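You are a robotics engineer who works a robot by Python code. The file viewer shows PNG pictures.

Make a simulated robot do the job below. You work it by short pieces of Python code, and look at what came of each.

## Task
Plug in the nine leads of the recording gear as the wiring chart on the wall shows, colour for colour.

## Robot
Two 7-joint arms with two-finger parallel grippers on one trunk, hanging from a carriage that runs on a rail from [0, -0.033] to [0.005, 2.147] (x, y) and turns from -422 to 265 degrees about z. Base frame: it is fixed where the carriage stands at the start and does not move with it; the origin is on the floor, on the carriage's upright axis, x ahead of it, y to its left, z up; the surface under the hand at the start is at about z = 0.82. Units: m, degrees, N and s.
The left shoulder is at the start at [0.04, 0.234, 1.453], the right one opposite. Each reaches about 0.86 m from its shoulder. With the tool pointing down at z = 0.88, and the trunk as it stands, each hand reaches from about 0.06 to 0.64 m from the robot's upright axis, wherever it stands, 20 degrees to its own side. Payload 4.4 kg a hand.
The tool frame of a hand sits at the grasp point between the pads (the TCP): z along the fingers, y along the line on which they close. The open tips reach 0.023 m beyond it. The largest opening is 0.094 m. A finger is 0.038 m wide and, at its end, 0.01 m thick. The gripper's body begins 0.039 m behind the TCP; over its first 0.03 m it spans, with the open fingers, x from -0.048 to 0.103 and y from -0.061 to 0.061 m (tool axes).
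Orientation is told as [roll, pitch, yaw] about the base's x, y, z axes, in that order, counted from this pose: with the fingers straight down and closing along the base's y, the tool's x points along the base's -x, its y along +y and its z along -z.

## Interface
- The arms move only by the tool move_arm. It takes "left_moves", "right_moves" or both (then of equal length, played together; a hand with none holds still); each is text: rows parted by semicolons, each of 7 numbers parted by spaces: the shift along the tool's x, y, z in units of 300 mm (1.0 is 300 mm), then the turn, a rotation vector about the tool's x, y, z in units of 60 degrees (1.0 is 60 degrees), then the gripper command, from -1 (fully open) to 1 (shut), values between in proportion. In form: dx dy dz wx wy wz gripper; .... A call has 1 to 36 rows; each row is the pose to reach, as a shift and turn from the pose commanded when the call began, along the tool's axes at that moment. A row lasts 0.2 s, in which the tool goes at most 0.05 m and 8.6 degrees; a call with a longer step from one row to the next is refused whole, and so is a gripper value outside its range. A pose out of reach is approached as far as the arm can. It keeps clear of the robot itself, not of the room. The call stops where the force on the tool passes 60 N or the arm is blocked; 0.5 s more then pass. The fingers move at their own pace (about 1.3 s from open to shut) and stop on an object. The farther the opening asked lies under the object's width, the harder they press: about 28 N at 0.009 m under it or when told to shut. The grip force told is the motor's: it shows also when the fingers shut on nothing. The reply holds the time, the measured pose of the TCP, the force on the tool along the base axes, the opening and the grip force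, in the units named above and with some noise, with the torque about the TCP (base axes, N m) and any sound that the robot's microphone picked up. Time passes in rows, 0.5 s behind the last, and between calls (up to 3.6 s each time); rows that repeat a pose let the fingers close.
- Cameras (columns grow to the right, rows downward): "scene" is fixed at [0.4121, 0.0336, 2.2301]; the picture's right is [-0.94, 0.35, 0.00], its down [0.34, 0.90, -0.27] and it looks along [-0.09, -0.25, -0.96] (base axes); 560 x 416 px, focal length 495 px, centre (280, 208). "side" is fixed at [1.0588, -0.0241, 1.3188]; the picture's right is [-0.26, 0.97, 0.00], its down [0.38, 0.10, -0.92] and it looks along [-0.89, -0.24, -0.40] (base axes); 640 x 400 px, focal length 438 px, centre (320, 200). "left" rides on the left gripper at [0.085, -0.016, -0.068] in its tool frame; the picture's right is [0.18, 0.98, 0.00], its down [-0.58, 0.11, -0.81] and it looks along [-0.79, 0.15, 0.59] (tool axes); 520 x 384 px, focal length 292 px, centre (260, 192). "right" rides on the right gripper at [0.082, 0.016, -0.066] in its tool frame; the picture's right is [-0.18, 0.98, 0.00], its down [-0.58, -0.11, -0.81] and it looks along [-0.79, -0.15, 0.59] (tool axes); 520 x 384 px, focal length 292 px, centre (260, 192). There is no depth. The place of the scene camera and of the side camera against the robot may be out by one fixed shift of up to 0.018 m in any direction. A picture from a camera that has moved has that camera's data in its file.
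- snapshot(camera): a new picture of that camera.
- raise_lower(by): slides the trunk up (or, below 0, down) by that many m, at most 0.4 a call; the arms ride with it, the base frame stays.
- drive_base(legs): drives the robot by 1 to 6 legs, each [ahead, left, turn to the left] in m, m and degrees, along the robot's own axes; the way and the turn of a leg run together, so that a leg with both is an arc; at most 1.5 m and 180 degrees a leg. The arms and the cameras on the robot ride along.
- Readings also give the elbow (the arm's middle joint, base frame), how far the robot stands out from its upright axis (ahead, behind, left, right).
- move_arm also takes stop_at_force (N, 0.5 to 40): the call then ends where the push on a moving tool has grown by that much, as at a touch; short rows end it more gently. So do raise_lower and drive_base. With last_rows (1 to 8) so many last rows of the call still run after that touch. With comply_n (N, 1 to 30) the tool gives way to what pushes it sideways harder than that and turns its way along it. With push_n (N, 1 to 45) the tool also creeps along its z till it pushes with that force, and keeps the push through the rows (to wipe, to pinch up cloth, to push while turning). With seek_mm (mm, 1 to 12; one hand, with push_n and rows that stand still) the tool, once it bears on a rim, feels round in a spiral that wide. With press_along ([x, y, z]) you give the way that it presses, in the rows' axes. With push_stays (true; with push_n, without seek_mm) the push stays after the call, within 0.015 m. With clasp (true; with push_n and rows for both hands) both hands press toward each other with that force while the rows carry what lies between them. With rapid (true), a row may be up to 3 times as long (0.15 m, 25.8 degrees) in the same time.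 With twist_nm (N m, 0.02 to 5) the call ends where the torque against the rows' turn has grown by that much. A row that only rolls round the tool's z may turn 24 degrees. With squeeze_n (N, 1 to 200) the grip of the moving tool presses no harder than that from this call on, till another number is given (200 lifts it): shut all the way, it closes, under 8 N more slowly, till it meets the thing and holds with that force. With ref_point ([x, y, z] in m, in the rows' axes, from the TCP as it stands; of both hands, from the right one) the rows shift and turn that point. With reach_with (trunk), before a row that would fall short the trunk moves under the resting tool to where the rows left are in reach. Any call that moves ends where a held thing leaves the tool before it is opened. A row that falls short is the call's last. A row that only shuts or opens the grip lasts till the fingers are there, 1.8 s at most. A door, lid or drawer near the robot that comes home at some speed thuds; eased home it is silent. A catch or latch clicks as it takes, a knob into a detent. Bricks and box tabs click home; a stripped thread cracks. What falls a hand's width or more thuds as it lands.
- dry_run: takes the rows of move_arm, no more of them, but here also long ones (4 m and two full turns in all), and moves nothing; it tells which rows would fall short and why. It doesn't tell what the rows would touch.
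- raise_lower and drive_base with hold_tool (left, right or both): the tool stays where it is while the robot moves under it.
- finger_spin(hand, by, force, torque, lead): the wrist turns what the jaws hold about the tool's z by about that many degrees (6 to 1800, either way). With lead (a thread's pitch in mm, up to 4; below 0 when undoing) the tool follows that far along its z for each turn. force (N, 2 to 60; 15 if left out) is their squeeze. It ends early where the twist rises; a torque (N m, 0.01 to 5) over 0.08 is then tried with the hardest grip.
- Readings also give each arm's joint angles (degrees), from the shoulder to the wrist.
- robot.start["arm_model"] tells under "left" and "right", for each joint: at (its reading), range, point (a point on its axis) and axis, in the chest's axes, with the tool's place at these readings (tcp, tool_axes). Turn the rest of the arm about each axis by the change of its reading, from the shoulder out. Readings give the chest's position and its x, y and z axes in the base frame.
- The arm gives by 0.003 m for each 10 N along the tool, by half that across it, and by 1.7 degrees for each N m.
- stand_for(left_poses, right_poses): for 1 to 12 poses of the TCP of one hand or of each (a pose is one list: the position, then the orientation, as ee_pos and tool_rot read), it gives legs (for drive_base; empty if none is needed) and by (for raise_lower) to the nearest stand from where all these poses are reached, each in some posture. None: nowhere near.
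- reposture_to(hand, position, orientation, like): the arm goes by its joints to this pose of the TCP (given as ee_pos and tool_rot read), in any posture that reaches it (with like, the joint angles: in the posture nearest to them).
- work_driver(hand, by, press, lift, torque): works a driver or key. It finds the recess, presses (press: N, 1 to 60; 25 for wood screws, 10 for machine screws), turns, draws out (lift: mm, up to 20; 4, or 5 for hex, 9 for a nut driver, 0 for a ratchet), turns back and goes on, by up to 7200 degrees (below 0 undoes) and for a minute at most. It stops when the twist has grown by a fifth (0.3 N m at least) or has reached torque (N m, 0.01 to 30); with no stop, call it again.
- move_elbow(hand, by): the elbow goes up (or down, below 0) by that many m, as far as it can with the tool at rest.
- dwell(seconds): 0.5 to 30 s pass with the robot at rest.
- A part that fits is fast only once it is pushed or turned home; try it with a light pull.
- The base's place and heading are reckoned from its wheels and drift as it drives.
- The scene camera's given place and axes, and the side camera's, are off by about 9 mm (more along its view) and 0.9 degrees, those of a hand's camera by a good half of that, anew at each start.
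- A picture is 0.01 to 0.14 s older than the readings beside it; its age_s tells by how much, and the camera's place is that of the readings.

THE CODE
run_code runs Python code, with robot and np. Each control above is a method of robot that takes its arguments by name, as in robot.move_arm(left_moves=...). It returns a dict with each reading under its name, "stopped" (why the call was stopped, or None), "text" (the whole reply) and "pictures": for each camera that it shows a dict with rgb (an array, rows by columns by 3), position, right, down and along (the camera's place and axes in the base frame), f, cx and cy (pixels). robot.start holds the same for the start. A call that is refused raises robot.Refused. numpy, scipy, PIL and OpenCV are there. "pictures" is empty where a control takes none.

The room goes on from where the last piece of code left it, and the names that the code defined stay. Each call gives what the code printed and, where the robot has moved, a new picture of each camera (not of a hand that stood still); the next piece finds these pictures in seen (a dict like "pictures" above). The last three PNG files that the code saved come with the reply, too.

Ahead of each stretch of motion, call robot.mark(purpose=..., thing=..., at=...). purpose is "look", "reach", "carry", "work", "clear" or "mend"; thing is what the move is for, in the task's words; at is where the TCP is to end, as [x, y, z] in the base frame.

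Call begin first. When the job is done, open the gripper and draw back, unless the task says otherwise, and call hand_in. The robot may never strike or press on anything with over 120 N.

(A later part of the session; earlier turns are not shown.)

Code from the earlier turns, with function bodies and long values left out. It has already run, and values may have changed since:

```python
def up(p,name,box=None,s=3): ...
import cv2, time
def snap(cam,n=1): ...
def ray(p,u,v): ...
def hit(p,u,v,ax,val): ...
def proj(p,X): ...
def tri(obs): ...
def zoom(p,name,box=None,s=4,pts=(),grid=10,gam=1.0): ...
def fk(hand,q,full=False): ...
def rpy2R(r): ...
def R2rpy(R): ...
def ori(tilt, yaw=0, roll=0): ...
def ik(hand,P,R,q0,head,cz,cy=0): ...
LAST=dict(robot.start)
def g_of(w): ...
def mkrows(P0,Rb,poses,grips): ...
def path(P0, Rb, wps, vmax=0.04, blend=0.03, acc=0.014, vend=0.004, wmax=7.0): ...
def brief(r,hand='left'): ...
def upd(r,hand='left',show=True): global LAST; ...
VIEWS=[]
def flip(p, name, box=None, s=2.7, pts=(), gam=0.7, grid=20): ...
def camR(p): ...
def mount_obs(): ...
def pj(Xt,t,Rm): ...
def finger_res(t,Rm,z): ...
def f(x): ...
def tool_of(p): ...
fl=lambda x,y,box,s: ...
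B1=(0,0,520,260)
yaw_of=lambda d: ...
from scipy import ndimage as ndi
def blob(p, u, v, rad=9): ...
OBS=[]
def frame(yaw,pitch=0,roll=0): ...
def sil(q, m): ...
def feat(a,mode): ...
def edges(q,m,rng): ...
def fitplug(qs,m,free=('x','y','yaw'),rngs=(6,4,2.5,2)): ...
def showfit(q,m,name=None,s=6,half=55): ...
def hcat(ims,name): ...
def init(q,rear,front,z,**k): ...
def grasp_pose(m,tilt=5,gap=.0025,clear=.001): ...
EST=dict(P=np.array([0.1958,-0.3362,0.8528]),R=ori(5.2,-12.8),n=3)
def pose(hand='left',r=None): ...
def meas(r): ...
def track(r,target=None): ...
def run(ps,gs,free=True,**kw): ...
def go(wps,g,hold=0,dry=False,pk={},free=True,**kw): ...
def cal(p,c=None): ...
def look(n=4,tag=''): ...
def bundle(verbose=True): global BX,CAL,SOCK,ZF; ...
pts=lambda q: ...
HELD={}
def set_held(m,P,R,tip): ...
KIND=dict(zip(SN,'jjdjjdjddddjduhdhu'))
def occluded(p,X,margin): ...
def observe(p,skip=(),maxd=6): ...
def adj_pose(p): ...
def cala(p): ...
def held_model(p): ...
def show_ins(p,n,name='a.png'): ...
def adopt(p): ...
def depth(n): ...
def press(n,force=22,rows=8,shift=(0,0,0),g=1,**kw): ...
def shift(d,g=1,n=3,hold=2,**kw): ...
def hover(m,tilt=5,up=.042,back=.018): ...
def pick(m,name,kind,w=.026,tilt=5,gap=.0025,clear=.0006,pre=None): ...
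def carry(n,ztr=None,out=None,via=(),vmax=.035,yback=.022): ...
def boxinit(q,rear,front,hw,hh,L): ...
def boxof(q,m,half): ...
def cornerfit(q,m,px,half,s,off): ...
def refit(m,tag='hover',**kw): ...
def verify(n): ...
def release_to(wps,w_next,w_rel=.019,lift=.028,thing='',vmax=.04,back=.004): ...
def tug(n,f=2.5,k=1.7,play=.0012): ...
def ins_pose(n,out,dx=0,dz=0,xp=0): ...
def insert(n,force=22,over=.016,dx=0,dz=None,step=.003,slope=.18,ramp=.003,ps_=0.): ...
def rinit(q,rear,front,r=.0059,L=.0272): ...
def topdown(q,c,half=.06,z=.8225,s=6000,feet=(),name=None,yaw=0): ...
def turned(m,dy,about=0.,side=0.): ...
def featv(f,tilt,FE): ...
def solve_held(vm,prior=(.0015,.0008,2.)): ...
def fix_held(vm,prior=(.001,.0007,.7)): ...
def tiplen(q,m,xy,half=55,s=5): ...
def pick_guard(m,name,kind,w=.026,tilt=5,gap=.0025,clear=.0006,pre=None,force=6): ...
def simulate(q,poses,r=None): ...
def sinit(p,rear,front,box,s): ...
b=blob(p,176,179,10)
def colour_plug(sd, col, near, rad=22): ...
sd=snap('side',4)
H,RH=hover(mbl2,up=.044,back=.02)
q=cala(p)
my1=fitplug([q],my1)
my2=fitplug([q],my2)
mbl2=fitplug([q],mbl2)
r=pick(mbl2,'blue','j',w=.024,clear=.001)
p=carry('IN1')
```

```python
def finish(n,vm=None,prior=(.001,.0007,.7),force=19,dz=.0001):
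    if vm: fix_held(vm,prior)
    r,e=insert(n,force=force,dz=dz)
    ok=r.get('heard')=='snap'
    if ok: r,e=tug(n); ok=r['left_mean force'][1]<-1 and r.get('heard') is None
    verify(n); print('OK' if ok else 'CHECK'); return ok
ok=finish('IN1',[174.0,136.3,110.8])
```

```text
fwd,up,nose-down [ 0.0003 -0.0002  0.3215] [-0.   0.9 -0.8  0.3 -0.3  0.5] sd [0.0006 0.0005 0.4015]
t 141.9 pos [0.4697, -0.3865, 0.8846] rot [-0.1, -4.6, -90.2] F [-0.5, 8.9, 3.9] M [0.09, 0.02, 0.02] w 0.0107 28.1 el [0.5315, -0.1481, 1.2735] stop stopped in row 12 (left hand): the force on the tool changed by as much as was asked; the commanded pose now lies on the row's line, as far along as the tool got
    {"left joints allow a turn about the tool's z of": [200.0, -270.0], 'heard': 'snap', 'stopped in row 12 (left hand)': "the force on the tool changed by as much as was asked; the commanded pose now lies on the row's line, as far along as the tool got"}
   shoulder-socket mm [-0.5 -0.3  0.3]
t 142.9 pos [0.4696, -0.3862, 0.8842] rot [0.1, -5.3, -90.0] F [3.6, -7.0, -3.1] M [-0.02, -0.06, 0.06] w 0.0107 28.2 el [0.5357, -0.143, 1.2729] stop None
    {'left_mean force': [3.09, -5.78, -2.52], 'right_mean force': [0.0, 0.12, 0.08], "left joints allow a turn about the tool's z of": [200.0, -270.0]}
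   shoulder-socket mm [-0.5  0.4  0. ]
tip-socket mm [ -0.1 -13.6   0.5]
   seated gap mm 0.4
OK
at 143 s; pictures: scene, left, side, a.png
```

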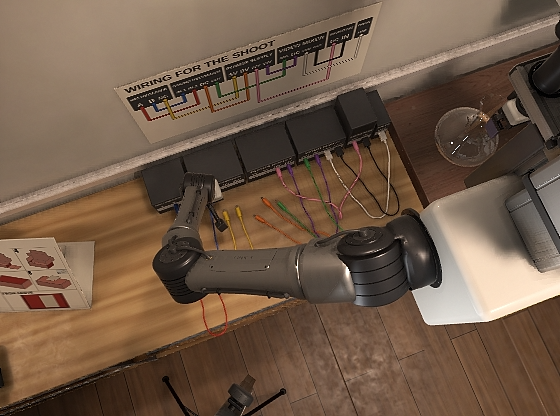

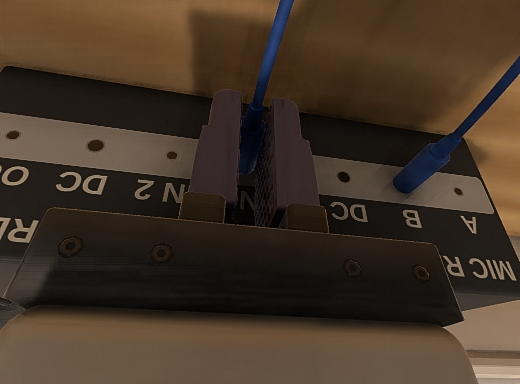

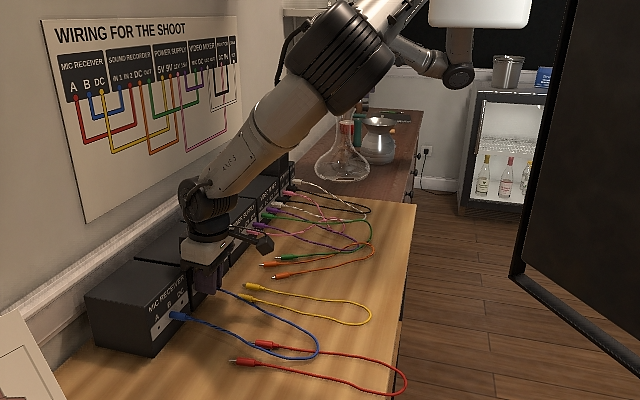

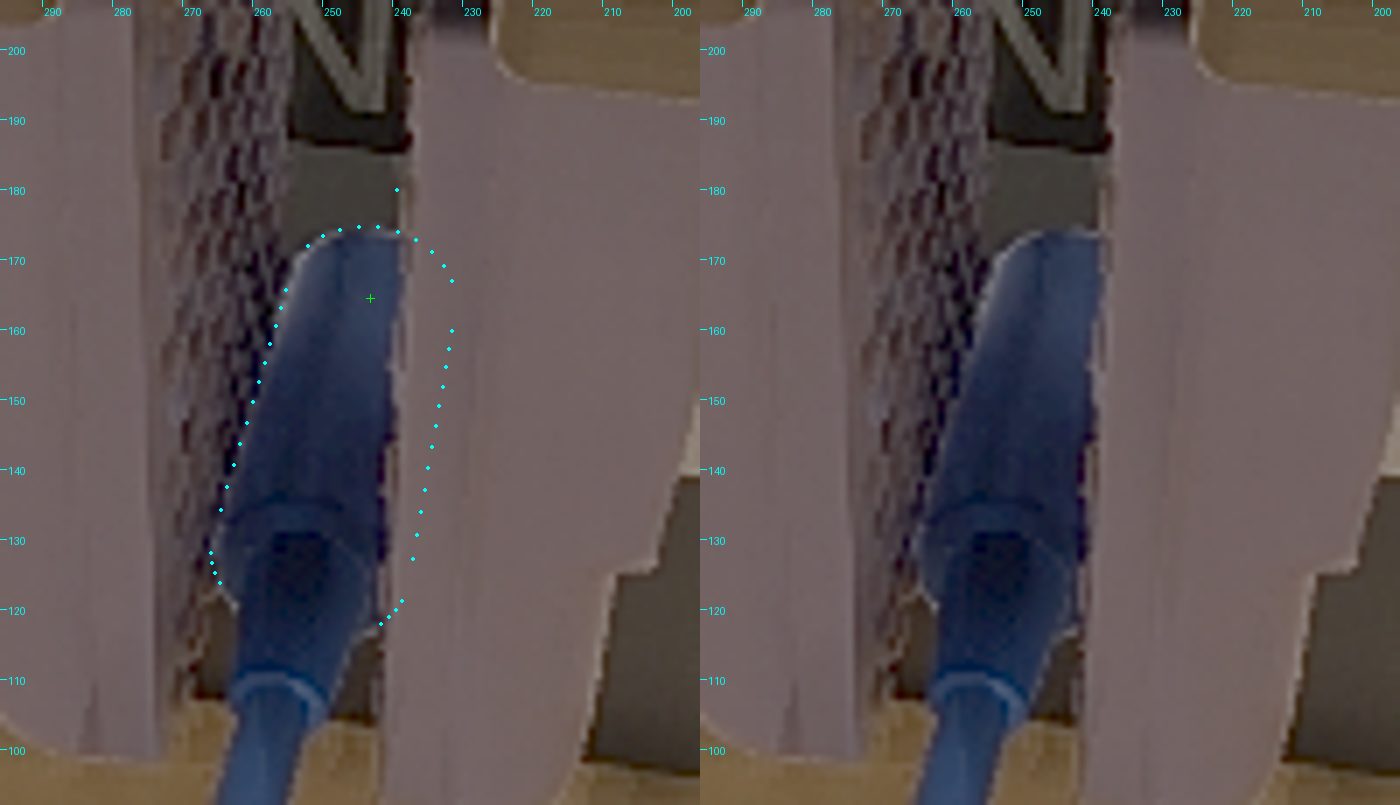

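```python
def tug(n,f=2.3,k=2.0,play=.0012):
    Fy=LAST['left_wrist_force'][1]; b=(max(Fy,0)+f)/k/1000+play
    robot.mark(purpose='work',thing='light pull on the %s plug'%HELD['name'],at=pose()[0].tolist())
    r=shift([0,b,-.18*b],n=2,hold=3); e=depth(n); return r,e
def release_to(wps,w_next,w_rel=.019,lift=.028,thing='',vmax=.04,back=.004):
    P0,Rb=pose(); Fy=LAST.get('left_mean force',LAST['left_wrist_force'])[1]
    robot.mark(purpose='clear',thing='let go of the %s plug'%HELD.get('name',''),at=(P0+[0,0,lift]).tolist())
    run([(P0,Rb)],[g_of(w_rel)],free=False)
    EST['P']=(P0+[0,.0008-min(Fy,0)*.0005,.0002])*.6+EST['P']*.4; EST['n']=1
    P0,Rb=pose()
    robot.mark(purpose='reach',thing=thing,at=np.array(wps[-1][0]).tolist())
    return go([(P0+[0,back,lift],Rb)]+wps,lambda i,n:g_of(w_rel if i<3 else w_next),hold=1,pk=dict(blend=.014,vmax=vmax))
H,RH=hover(my1,up=.046,back=.012); print(H)
r=release_to([(np.r_[H[0]+.008,H[1]-.015,.908],RH),(H,RH)],.022,w_rel=.019,thing='yellow lead, first plug',back=.008,lift=.03)
my1=refit(my1)
```

```text
[ 0.4345 -0.3126  0.8914]
t 144.3 pos [0.4695, -0.3863, 0.8843] rot [0.1, -5.3, -90.0] F [-0.6, 0.6, 0.0] M [0.01, 0.05, -0.02] w 0.019 0.0 el [0.5324, -0.1458, 1.2707] stop None
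    {'left_mean force': [0.19, 0.22, 0.07], 'right_mean force': [-0.21, 0.03, -0.08], "left joints allow a turn about the tool's z of": [200.0, -270.0]}
t 146.0 pos [0.4341, -0.3115, 0.8899] rot [-0.1, -4.9, -91.4] F [0.4, 0.7, -0.4] M [0.03, 0.01, 0.0] w 0.0217 0.0 el [0.5564, -0.108, 1.2884] stop None
    {"left joints allow a turn about the tool's z of": [250.0, -220.0]}
   track err mm [-0.6  1.4 -1.3]
[('A', [0.7, 1.7], np.float64(1.08))]
plug [ 0.4346 -0.3361  0.8255] -1.4 moved [ 0.5 -1.7  0. ] err 0.27
at 146 s; pictures: scene, left, side, a.png, b.png
```

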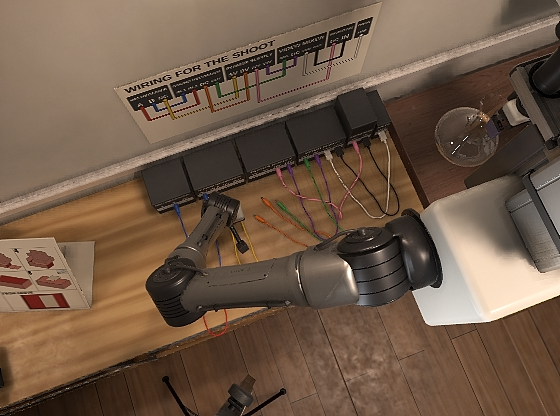

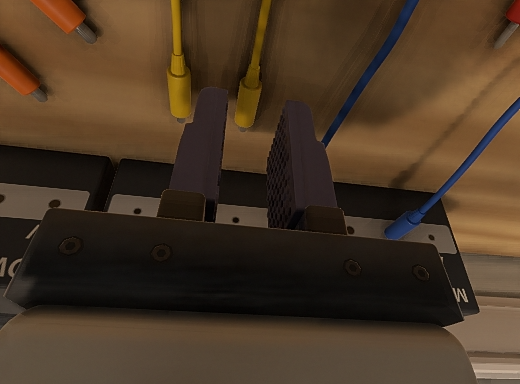

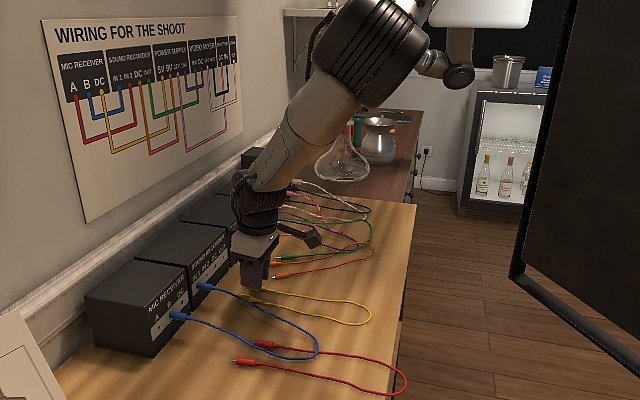

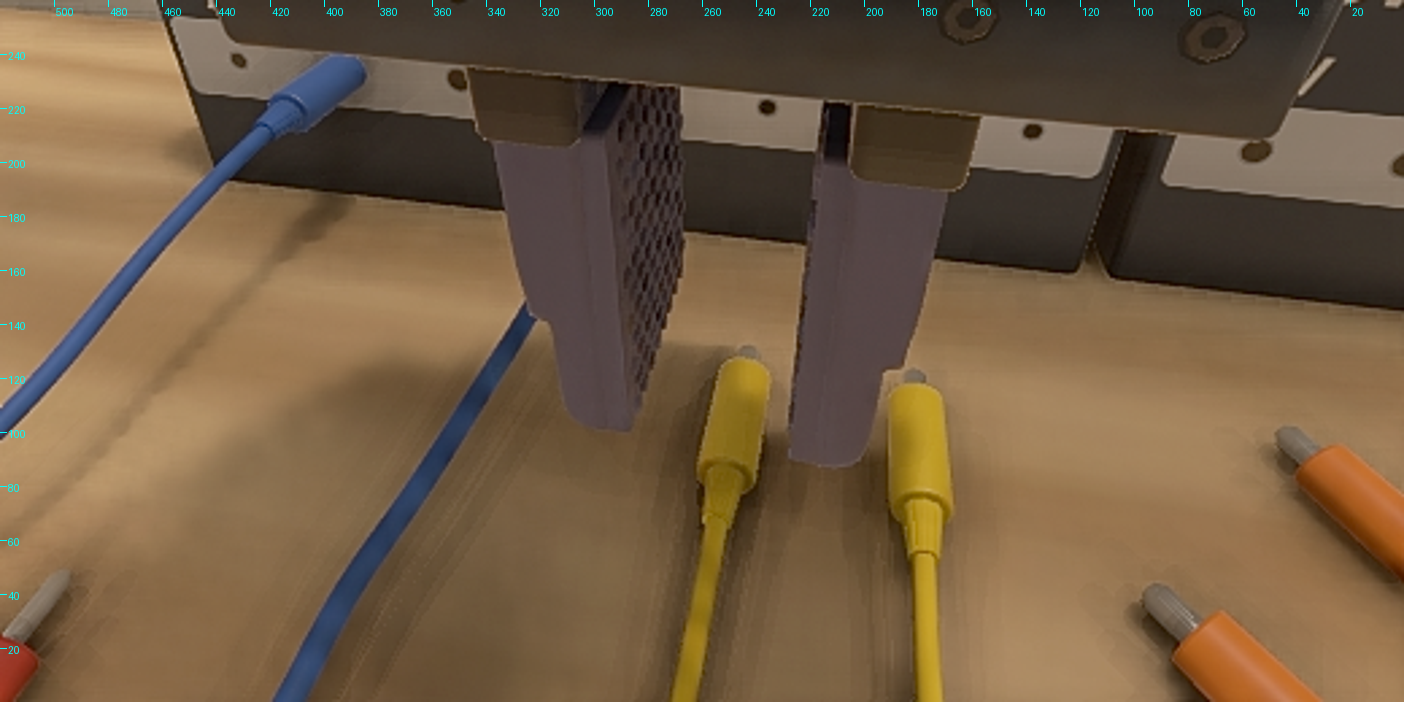

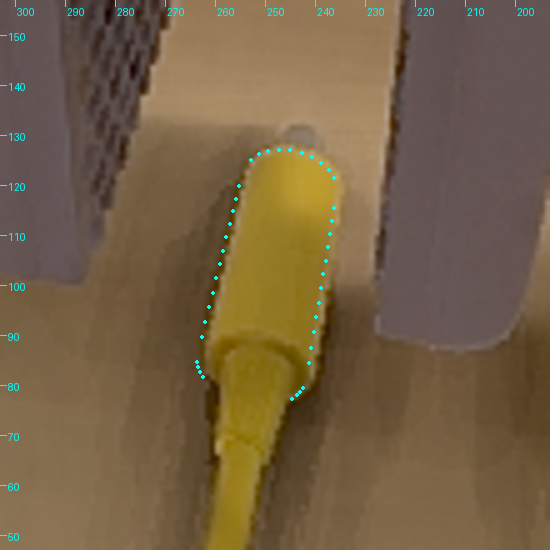

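```python
def addobs(p,d,rad=7):
    for n,xy in d.items():
        b=blob(p,*fl(*xy,B1,2.7),rad=rad if KIND[n]=='j' else rad+2)
        if b: print(n,np.round(b[0]-proj(cala(p),SOCK[n]),1)); OBS.append((p,n,*b[0]))
    bundle(False); adopt(p); print('adj',p['adj'][:3]*1000); return cala(p)
p=VIEWS[-1]; q=addobs(p,dict(IN2=(767,107),rOUT=(1032,131),p5=(1256,151)),rad=5)
my1=fitplug([q],my1); my1['C'][0]-=.0005
r=pick(my1,'yellow','d',w=.022,clear=.001)
assert r['left_grip_width']>.009
p=carry('mcDC',ztr=.022)
```

```text
IN2 [0.5 0.7]
rOUT [1.  0.9]
adj [-0.5474  0.603  -0.7132]
t 148.4 pos [0.4337, -0.325, 0.846] rot [-0.1, -4.8, -91.4] F [0.0, 0.0, 0.5] M [0.03, 0.02, -0.01] w 0.0105 28.3 el [0.5329, -0.1208, 1.2558] stop None
    {'left_mean force': [-0.49, -0.06, 0.06], 'right_mean force': [0.03, 0.02, 0.13], "left joints allow a turn about the tool's z of": [250.0, -230.0]}
   track err mm [0.  0.8 0.8]
held front [-0.0216  0.      0.0218] tilt 5.0
t 150.4 pos [0.5254, -0.3718, 0.8865] rot [0.4, -5.1, -90.0] F [0.1, 0.5, -0.2] M [-0.01, 0.04, -0.02] w 0.0105 28.1 el [0.5469, -0.1303, 1.2839] stop None
    {"left joints allow a turn about the tool's z of": [190.0, -160.0]}
   track err mm [ 1.9 -0.5  1.8]
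[('A', [-1.7, -1.3], np.float64(1.04)), ('IN2', [-1.7, -1.3], np.float64(1.03))]
CAL [ 0.0003  0.0034 -0.0055] [ 0.0473 -0.2276 -0.2128] sp,y,sl,z,zs [ 0.034  -0.4098 -0.0017  0.864  -0.0006] sd [0.     0.0008 0.001  0.0008 0.0006] ux [ 0.5912  0.4702  0.3153  0.1602  0.0051 -0.0821] cost 45.122640500840085 473
adj [ 0.7 -0.   0.5]
tip-socket mm [1.6 5.9 1.7]
at 150 s; pictures: scene, left, side, a.png
```

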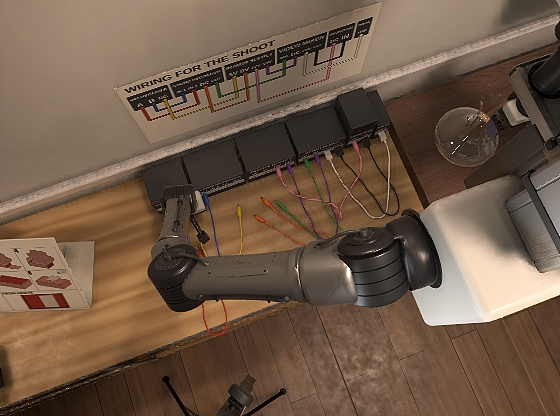

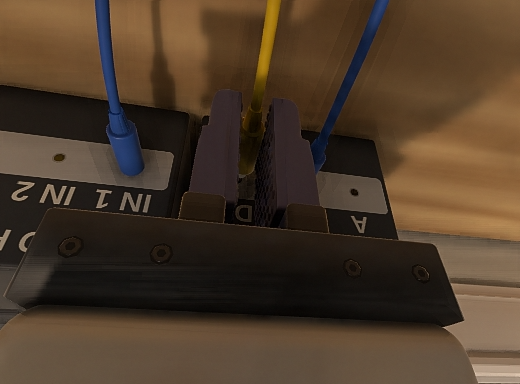

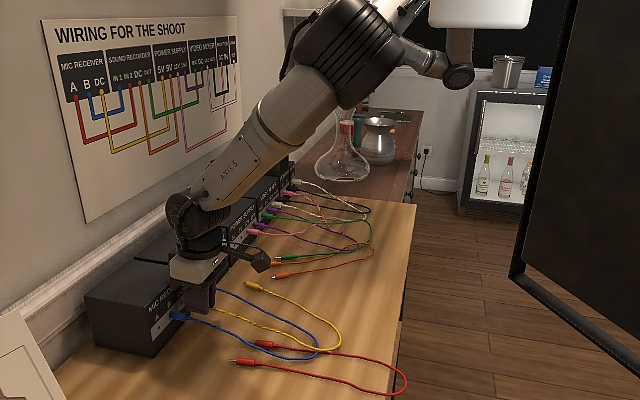

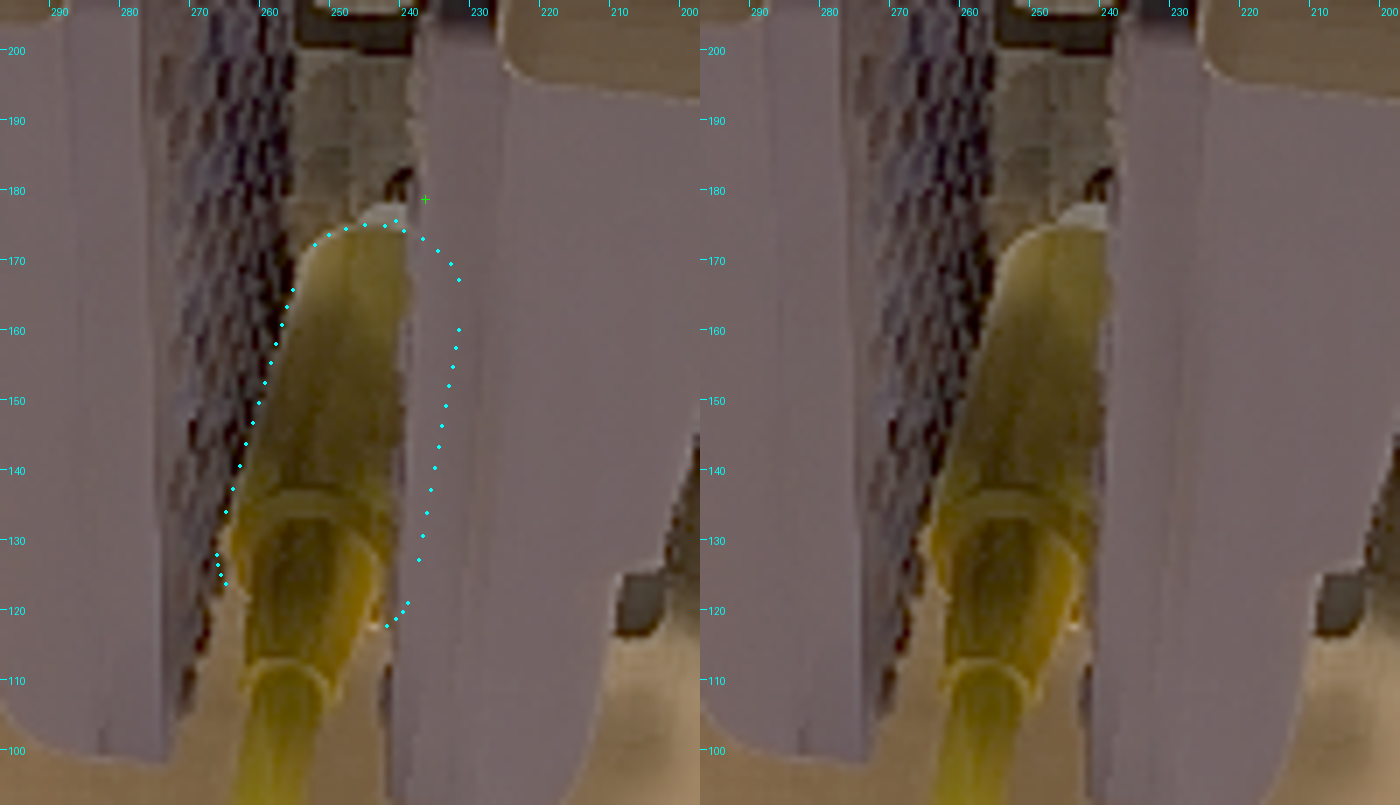

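```python
ok=finish('mcDC',[174.8,138.2,112.8])
sc=snap('scene',4); sd=snap('side',4)
zoom(sd,'b.png',(160,210,420,400),5.4,gam=.7)
```

```text
fwd,up,nose-down [0.001  0.     0.8028] [ 0.4  0.2 -0.5  1.   0.1  1.1] sd [0.0006 0.0005 0.3975]
t 153.0 pos [0.5235, -0.3846, 0.8847] rot [-0.1, -5.1, -90.2] F [-0.4, 7.6, 1.9] M [0.13, 0.0, 0.01] w 0.0105 28.0 el [0.541, -0.1384, 1.2746] stop stopped in row 10 (left hand): the force on the tool changed by as much as was asked; the commanded pose now lies on the row's line, as far along as the tool got
    {"left joints allow a turn about the tool's z of": [180.0, -160.0], 'heard': 'snap', 'stopped in row 10 (left hand)': "the force on the tool changed by as much as was asked; the commanded pose now lies on the row's line, as far along as the tool got"}
   shoulder-socket mm [0.2 1.  0.7]
t 154.0 pos [0.5235, -0.3841, 0.8842] rot [-0.1, -6.0, -90.0] F [0.9, -2.8, 0.1] M [-0.01, -0.05, -0.01] w 0.0105 28.0 el [0.541, -0.1372, 1.2743] stop None
    {'left_mean force': [0.84, -1.7, 0.62], 'right_mean force': [0.17, 0.07, 0.49], "left joints allow a turn about the tool's z of": [180.0, -160.0]}
   shoulder-socket mm [-0.   1.6  0.7]
tip-socket mm [-0.1 -8.5  0.6]
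   seated gap mm 1.0
OK
at 154 s; pictures: scene, left, side, a.png, b.png
```

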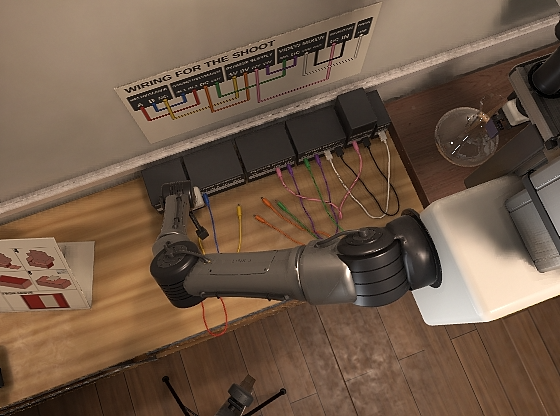

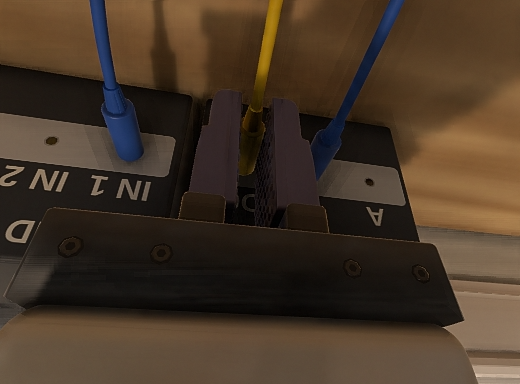

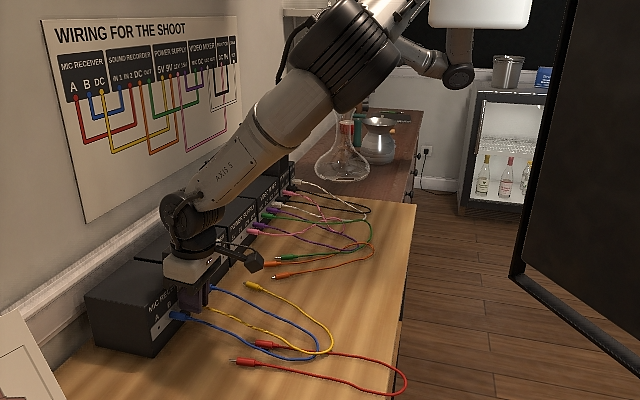

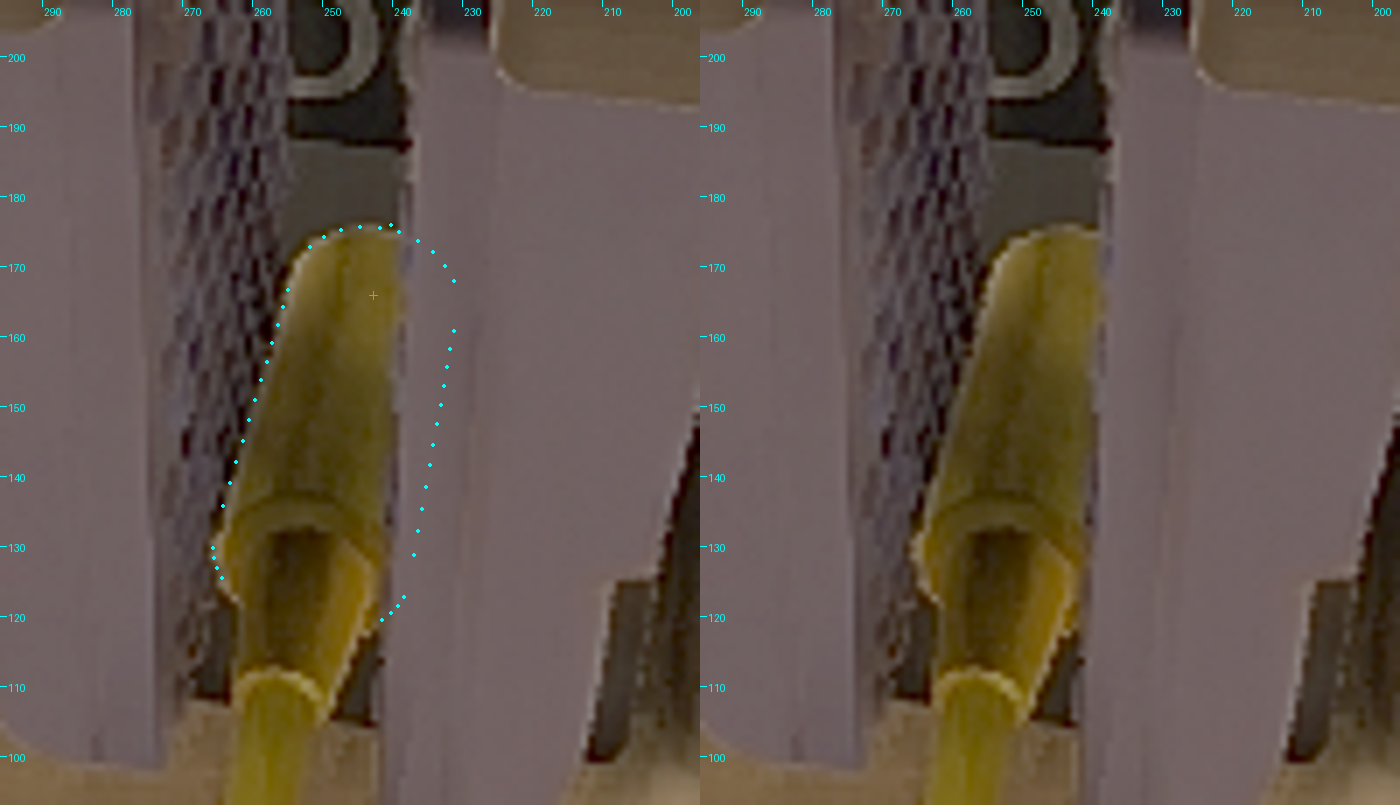

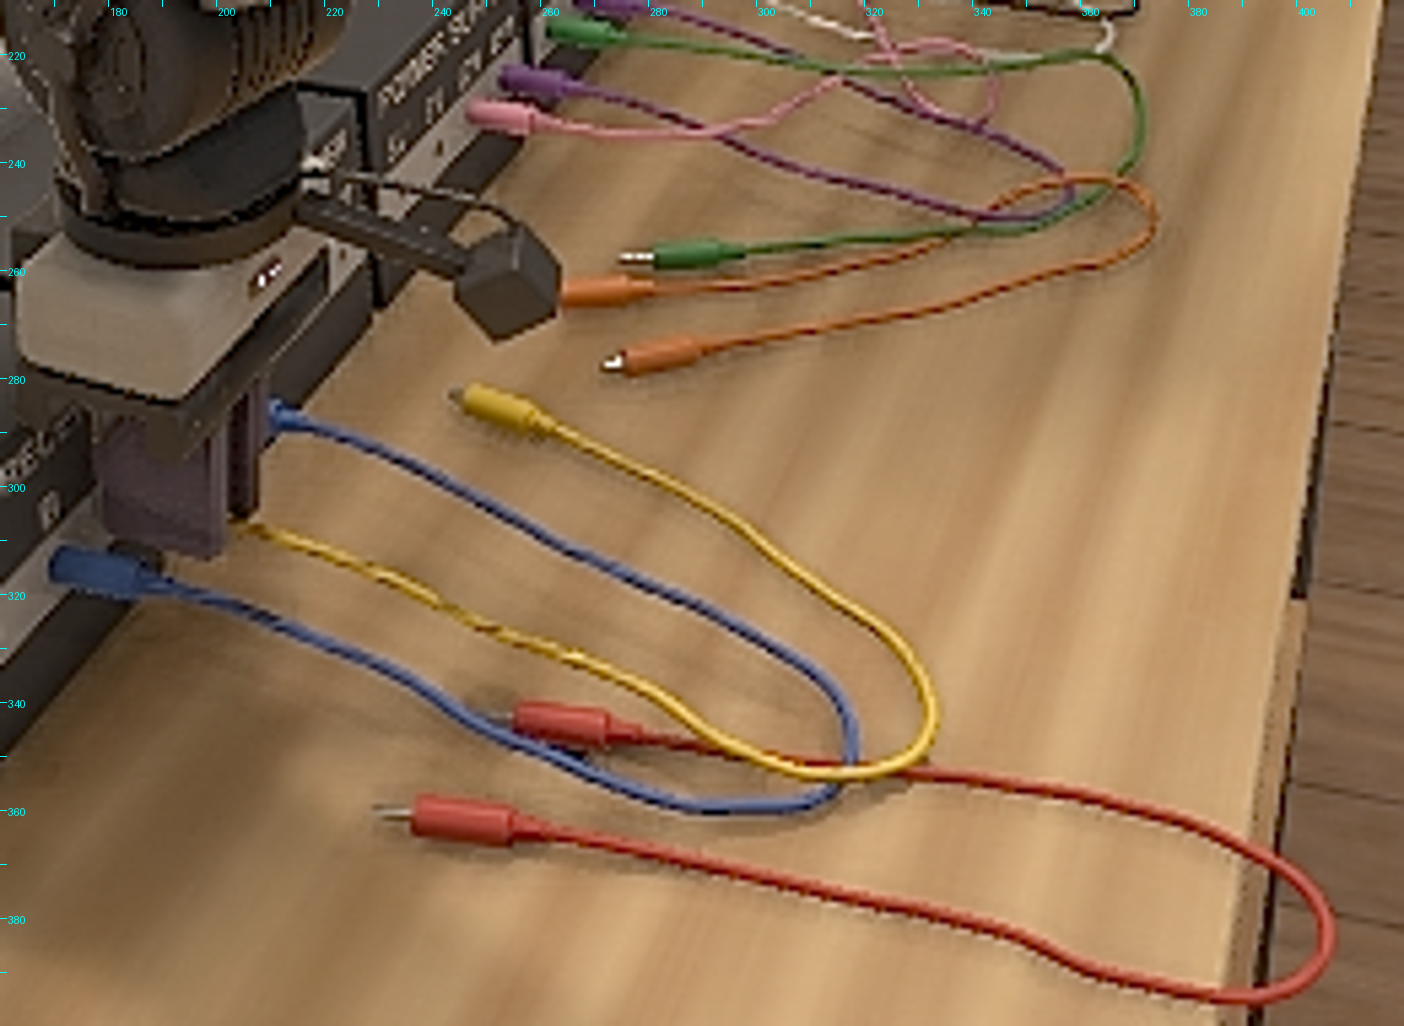

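```python
mo1=sinit(sd,(695,350),(630,361),(160,210),5.4); mo1['C'][0]+=.001; print(mo1)
H,RH=hover(mo1,up=.044,back=.018); print(H)
r=release_to([(np.array([.44,-.32,.915]),ori(5,14)),(H,RH)],.024,w_rel=.019,thing='orange lead, first plug',back=.008,lift=.03)
mo1=refit(mo1,rngs=(9,6,4,2.5,2))
```

```text
{'C': array([ 0.3447, -0.2913,  0.8255]), 'yaw': np.float64(32.19274156345339), 'r': 0.0059, 'L': 0.0272}
[ 0.3299 -0.2677  0.8894]
t 154.9 pos [0.5216, -0.3822, 0.8831] rot [-0.1, -6.0, -90.0] F [0.2, -0.1, -0.4] M [-0.01, -0.02, 0.01] w 0.0185 0.1 el [0.5396, -0.1378, 1.2774] stop None
    {'left_mean force': [0.07, -0.96, 0.38], 'right_mean force': [0.04, -0.11, 0.17], "left joints allow a turn about the tool's z of": [180.0, -160.0]}
t 157.8 pos [0.3288, -0.2677, 0.8897] rot [0.0, -5.2, -58.0] F [-0.3, -0.9, -0.2] M [-0.01, 0.0, 0.01] w 0.0234 0.1 el [0.5321, -0.0942, 1.2429] stop None
    {"left joints allow a turn about the tool's z of": [310.0, -160.0]}
   track err mm [-1.1 -0.  -0.1]
[]
plug [ 0.3456 -0.2931  0.8255] 37.6 moved [ 0.9 -1.9  0. ] err 0.32
at 158 s; pictures: scene, left, side, a.png, b.png
```

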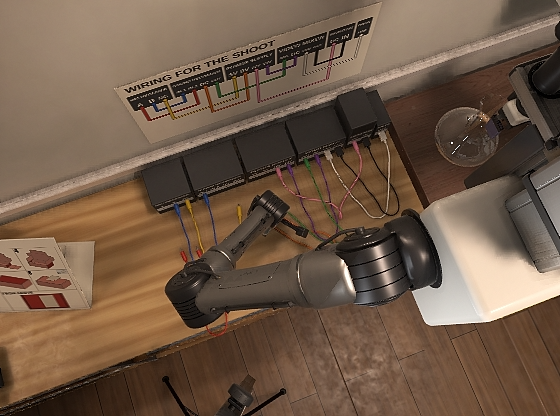

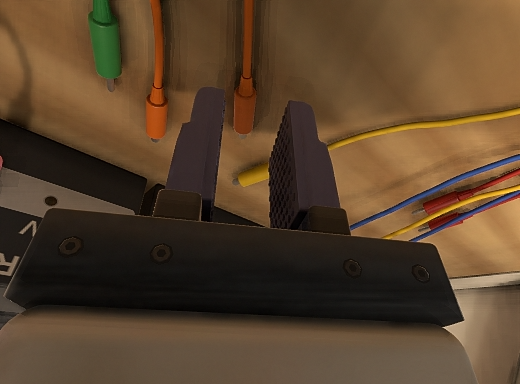

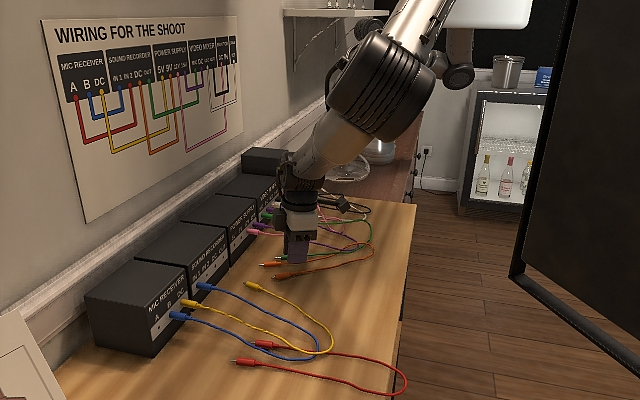

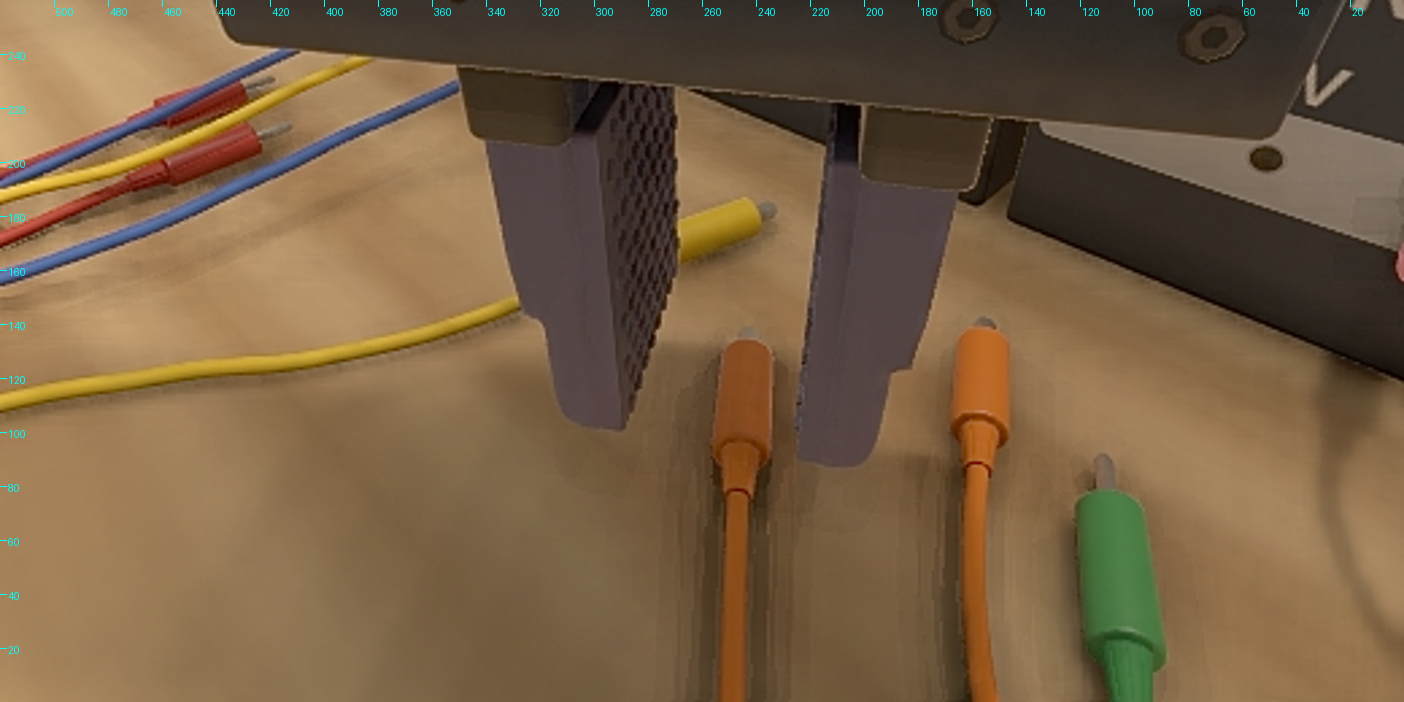

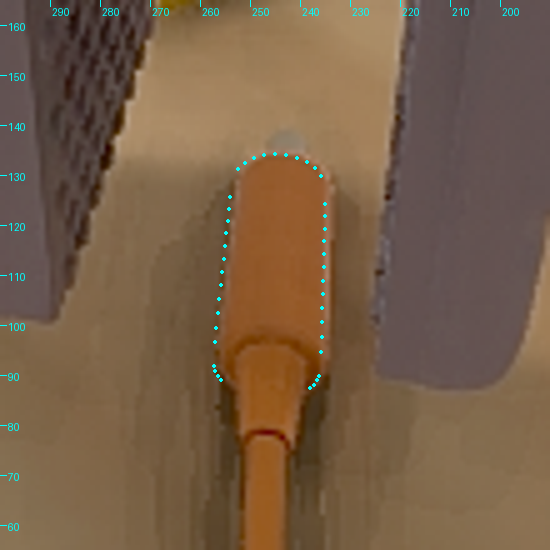

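```python
p=VIEWS[-1]; q=addobs(p,dict(p9=(1266,158)),rad=7)
mo1=fitplug([q],mo1); d,s_,_=frame(mo1['yaw']); mo1['C']-=s_*.0005
mo2=fitplug([q],rinit(q,(980,432),(982,345))); mg1=fitplug([q],rinit(q,(1127,652),(1108,512))); print(mo1,mo2,mg1,sep='\n')
r=pick(mo1,'orange','d',w=.024,clear=.001)
assert r['left_grip_width']>.009
p=carry('rDC',ztr=.004)
```

```text
p9 [1.5 1.4]
adj [-0.4569  0.1045 -0.3141]
{'C': array([ 0.3444, -0.2929,  0.8255]), 'yaw': np.float64(37.48910086719782), 'r': 0.0059, 'L': 0.0272, 'err': 0.32202690371916026}
{'C': array([ 0.309 , -0.3332,  0.8255]), 'yaw': np.float64(23.784092144403843), 'r': 0.0059, 'L': 0.0272, 'err': 0.1217613554591077}
{'C': array([ 0.2711, -0.3075,  0.8255]), 'yaw': np.float64(23.533106389724992), 'r': 0.0059, 'L': 0.0272, 'err': 0.2206077327647772}
t 160.1 pos [0.3393, -0.2859, 0.8448] rot [0.0, -5.1, -52.5] F [-0.1, 0.2, 0.1] M [-0.02, -0.02, 0.03] w 0.0106 27.8 el [0.512, -0.101, 1.2181] stop None
    {'left_mean force': [0.21, 0.13, 0.08], 'right_mean force': [-0.01, 0.14, -0.06], "left joints allow a turn about the tool's z of": [310.0, -160.0]}
   track err mm [ 1.  -1.3 -0.5]
held front [-0.0216  0.      0.0218] tilt 5.0
t 162.8 pos [0.403, -0.3717, 0.8841] rot [0.3, -4.8, -89.7] F [0.4, -1.0, -0.1] M [0.01, -0.01, 0.02] w 0.0106 28.1 el [0.5271, -0.1459, 1.2629] stop None
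    {"left joints allow a turn about the tool's z of": [240.0, -220.0]}
   track err mm [ 0.9 -0.7 -0.2]
[('rOUT', [-2.3, -0.4], np.float64(0.97)), ('p5', [-3.2, -0.5], np.float64(1.03))]
CAL [ 0.0007  0.0034 -0.0059] [ 0.0322 -0.2034 -0.2234] sp,y,sl,z,zs [ 0.034  -0.4093 -0.0014  0.8644 -0.0004] sd [0.     0.0007 0.001  0.0008 0.0006] ux [ 0.5911  0.4702  0.3153  0.1601  0.0051 -0.0821] cost 49.38097312304072 501
adj [ 1.  -0.3 -0.1]
tip-socket mm [1.5 5.5 0.2]
at 163 s; pictures: scene, left, side, a.png
```

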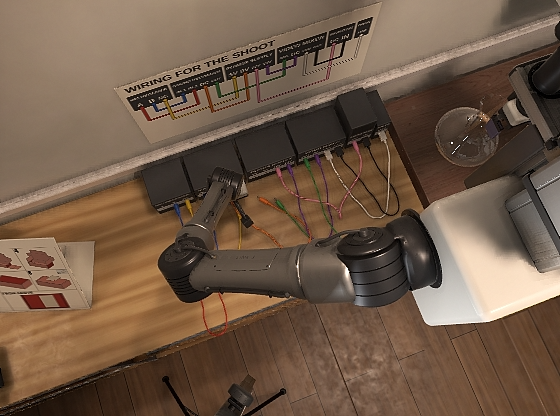

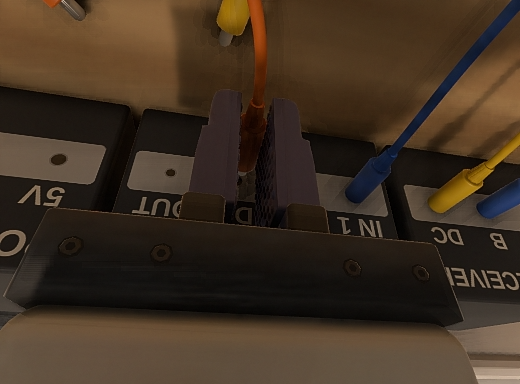

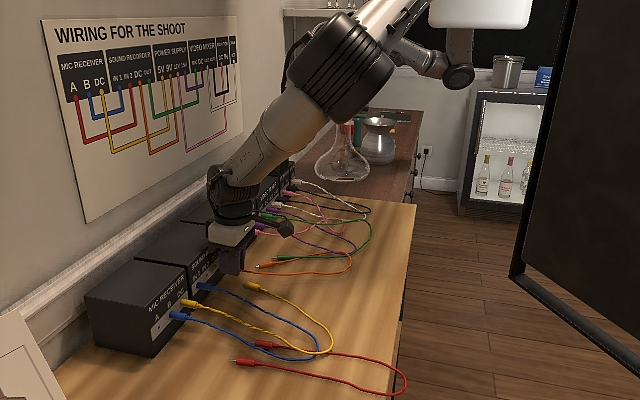

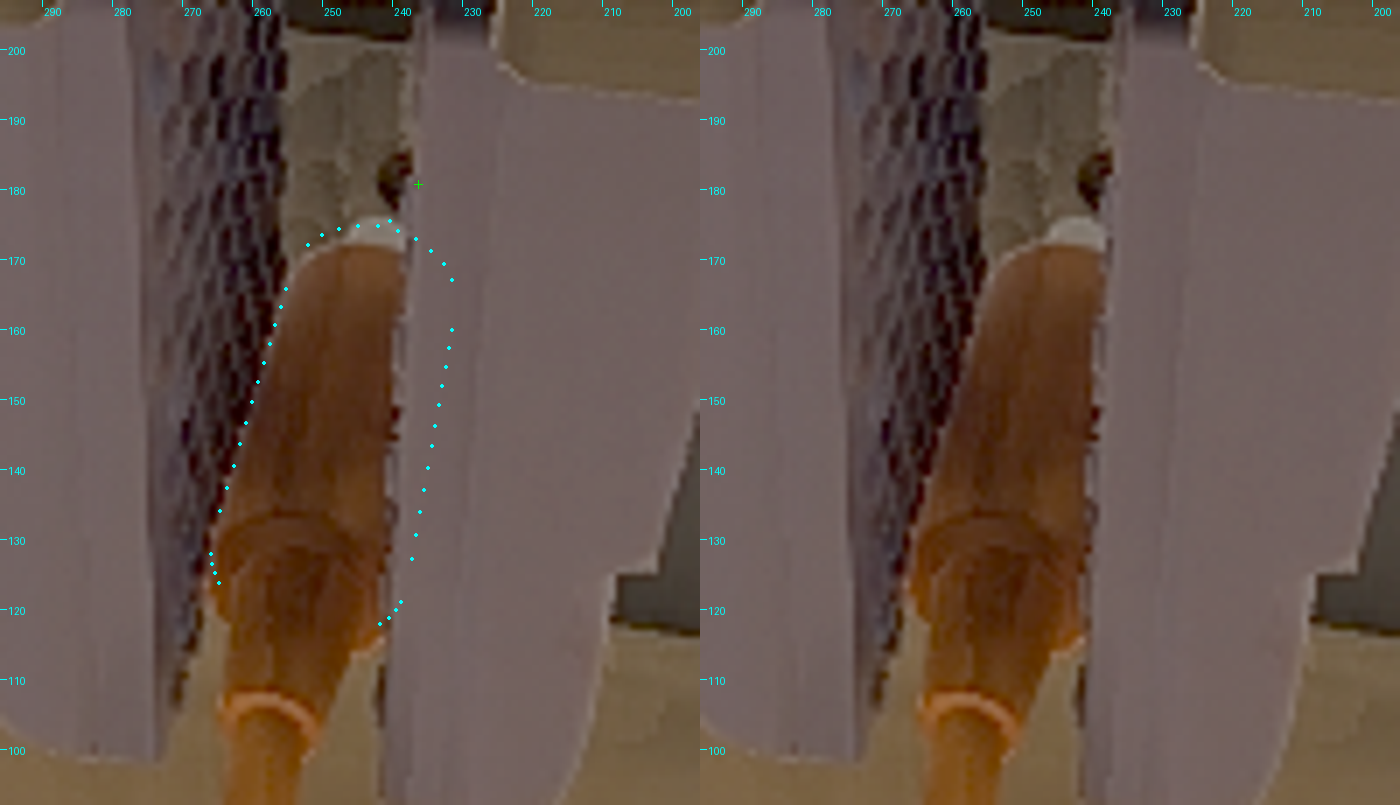

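```python
ok=finish('rDC',[172.3,133.9,108.2],prior=(.0013,.0005,.7),dz=0)
sd=snap('side',4); zoom(sd,'b.png',(200,190,400,330),7,gam=.7)
```

```text
fwd,up,nose-down [-0.0008 -0.0004  0.3371] [-0.   1.2 -1.  -0.6 -0.8  0.5] sd [0.0005 0.0004 0.3879]
t 165.1 pos [0.402, -0.3885, 0.8838] rot [0.1, -4.0, -90.2] F [0.2, 18.2, 2.4] M [0.35, 0.02, 0.02] w 0.0106 28.7 el [0.5174, -0.1584, 1.256] stop None
    {"left joints allow a turn about the tool's z of": [220.0, -220.0], 'heard': 'snap'}
   shoulder-socket mm [-0.1 -1.4 -1.3]
t 166.2 pos [0.402, -0.3881, 0.8835] rot [0.1, -5.0, -90.2] F [0.8, 0.6, -3.2] M [0.13, -0.03, 0.01] w 0.0106 28.4 el [0.52, -0.1545, 1.2573] stop None
    {'left_mean force': [1.48, 1.09, -3.33], 'right_mean force': [0.26, -0.11, 0.2], "left joints allow a turn about the tool's z of": [240.0, -220.0]}
   shoulder-socket mm [-0.2 -1.2 -0.8]
tip-socket mm [ -0.1 -10.9  -0.7]
   seated gap mm -1.4
CHECK
at 166 s; pictures: scene, left, side, a.png, b.png
```

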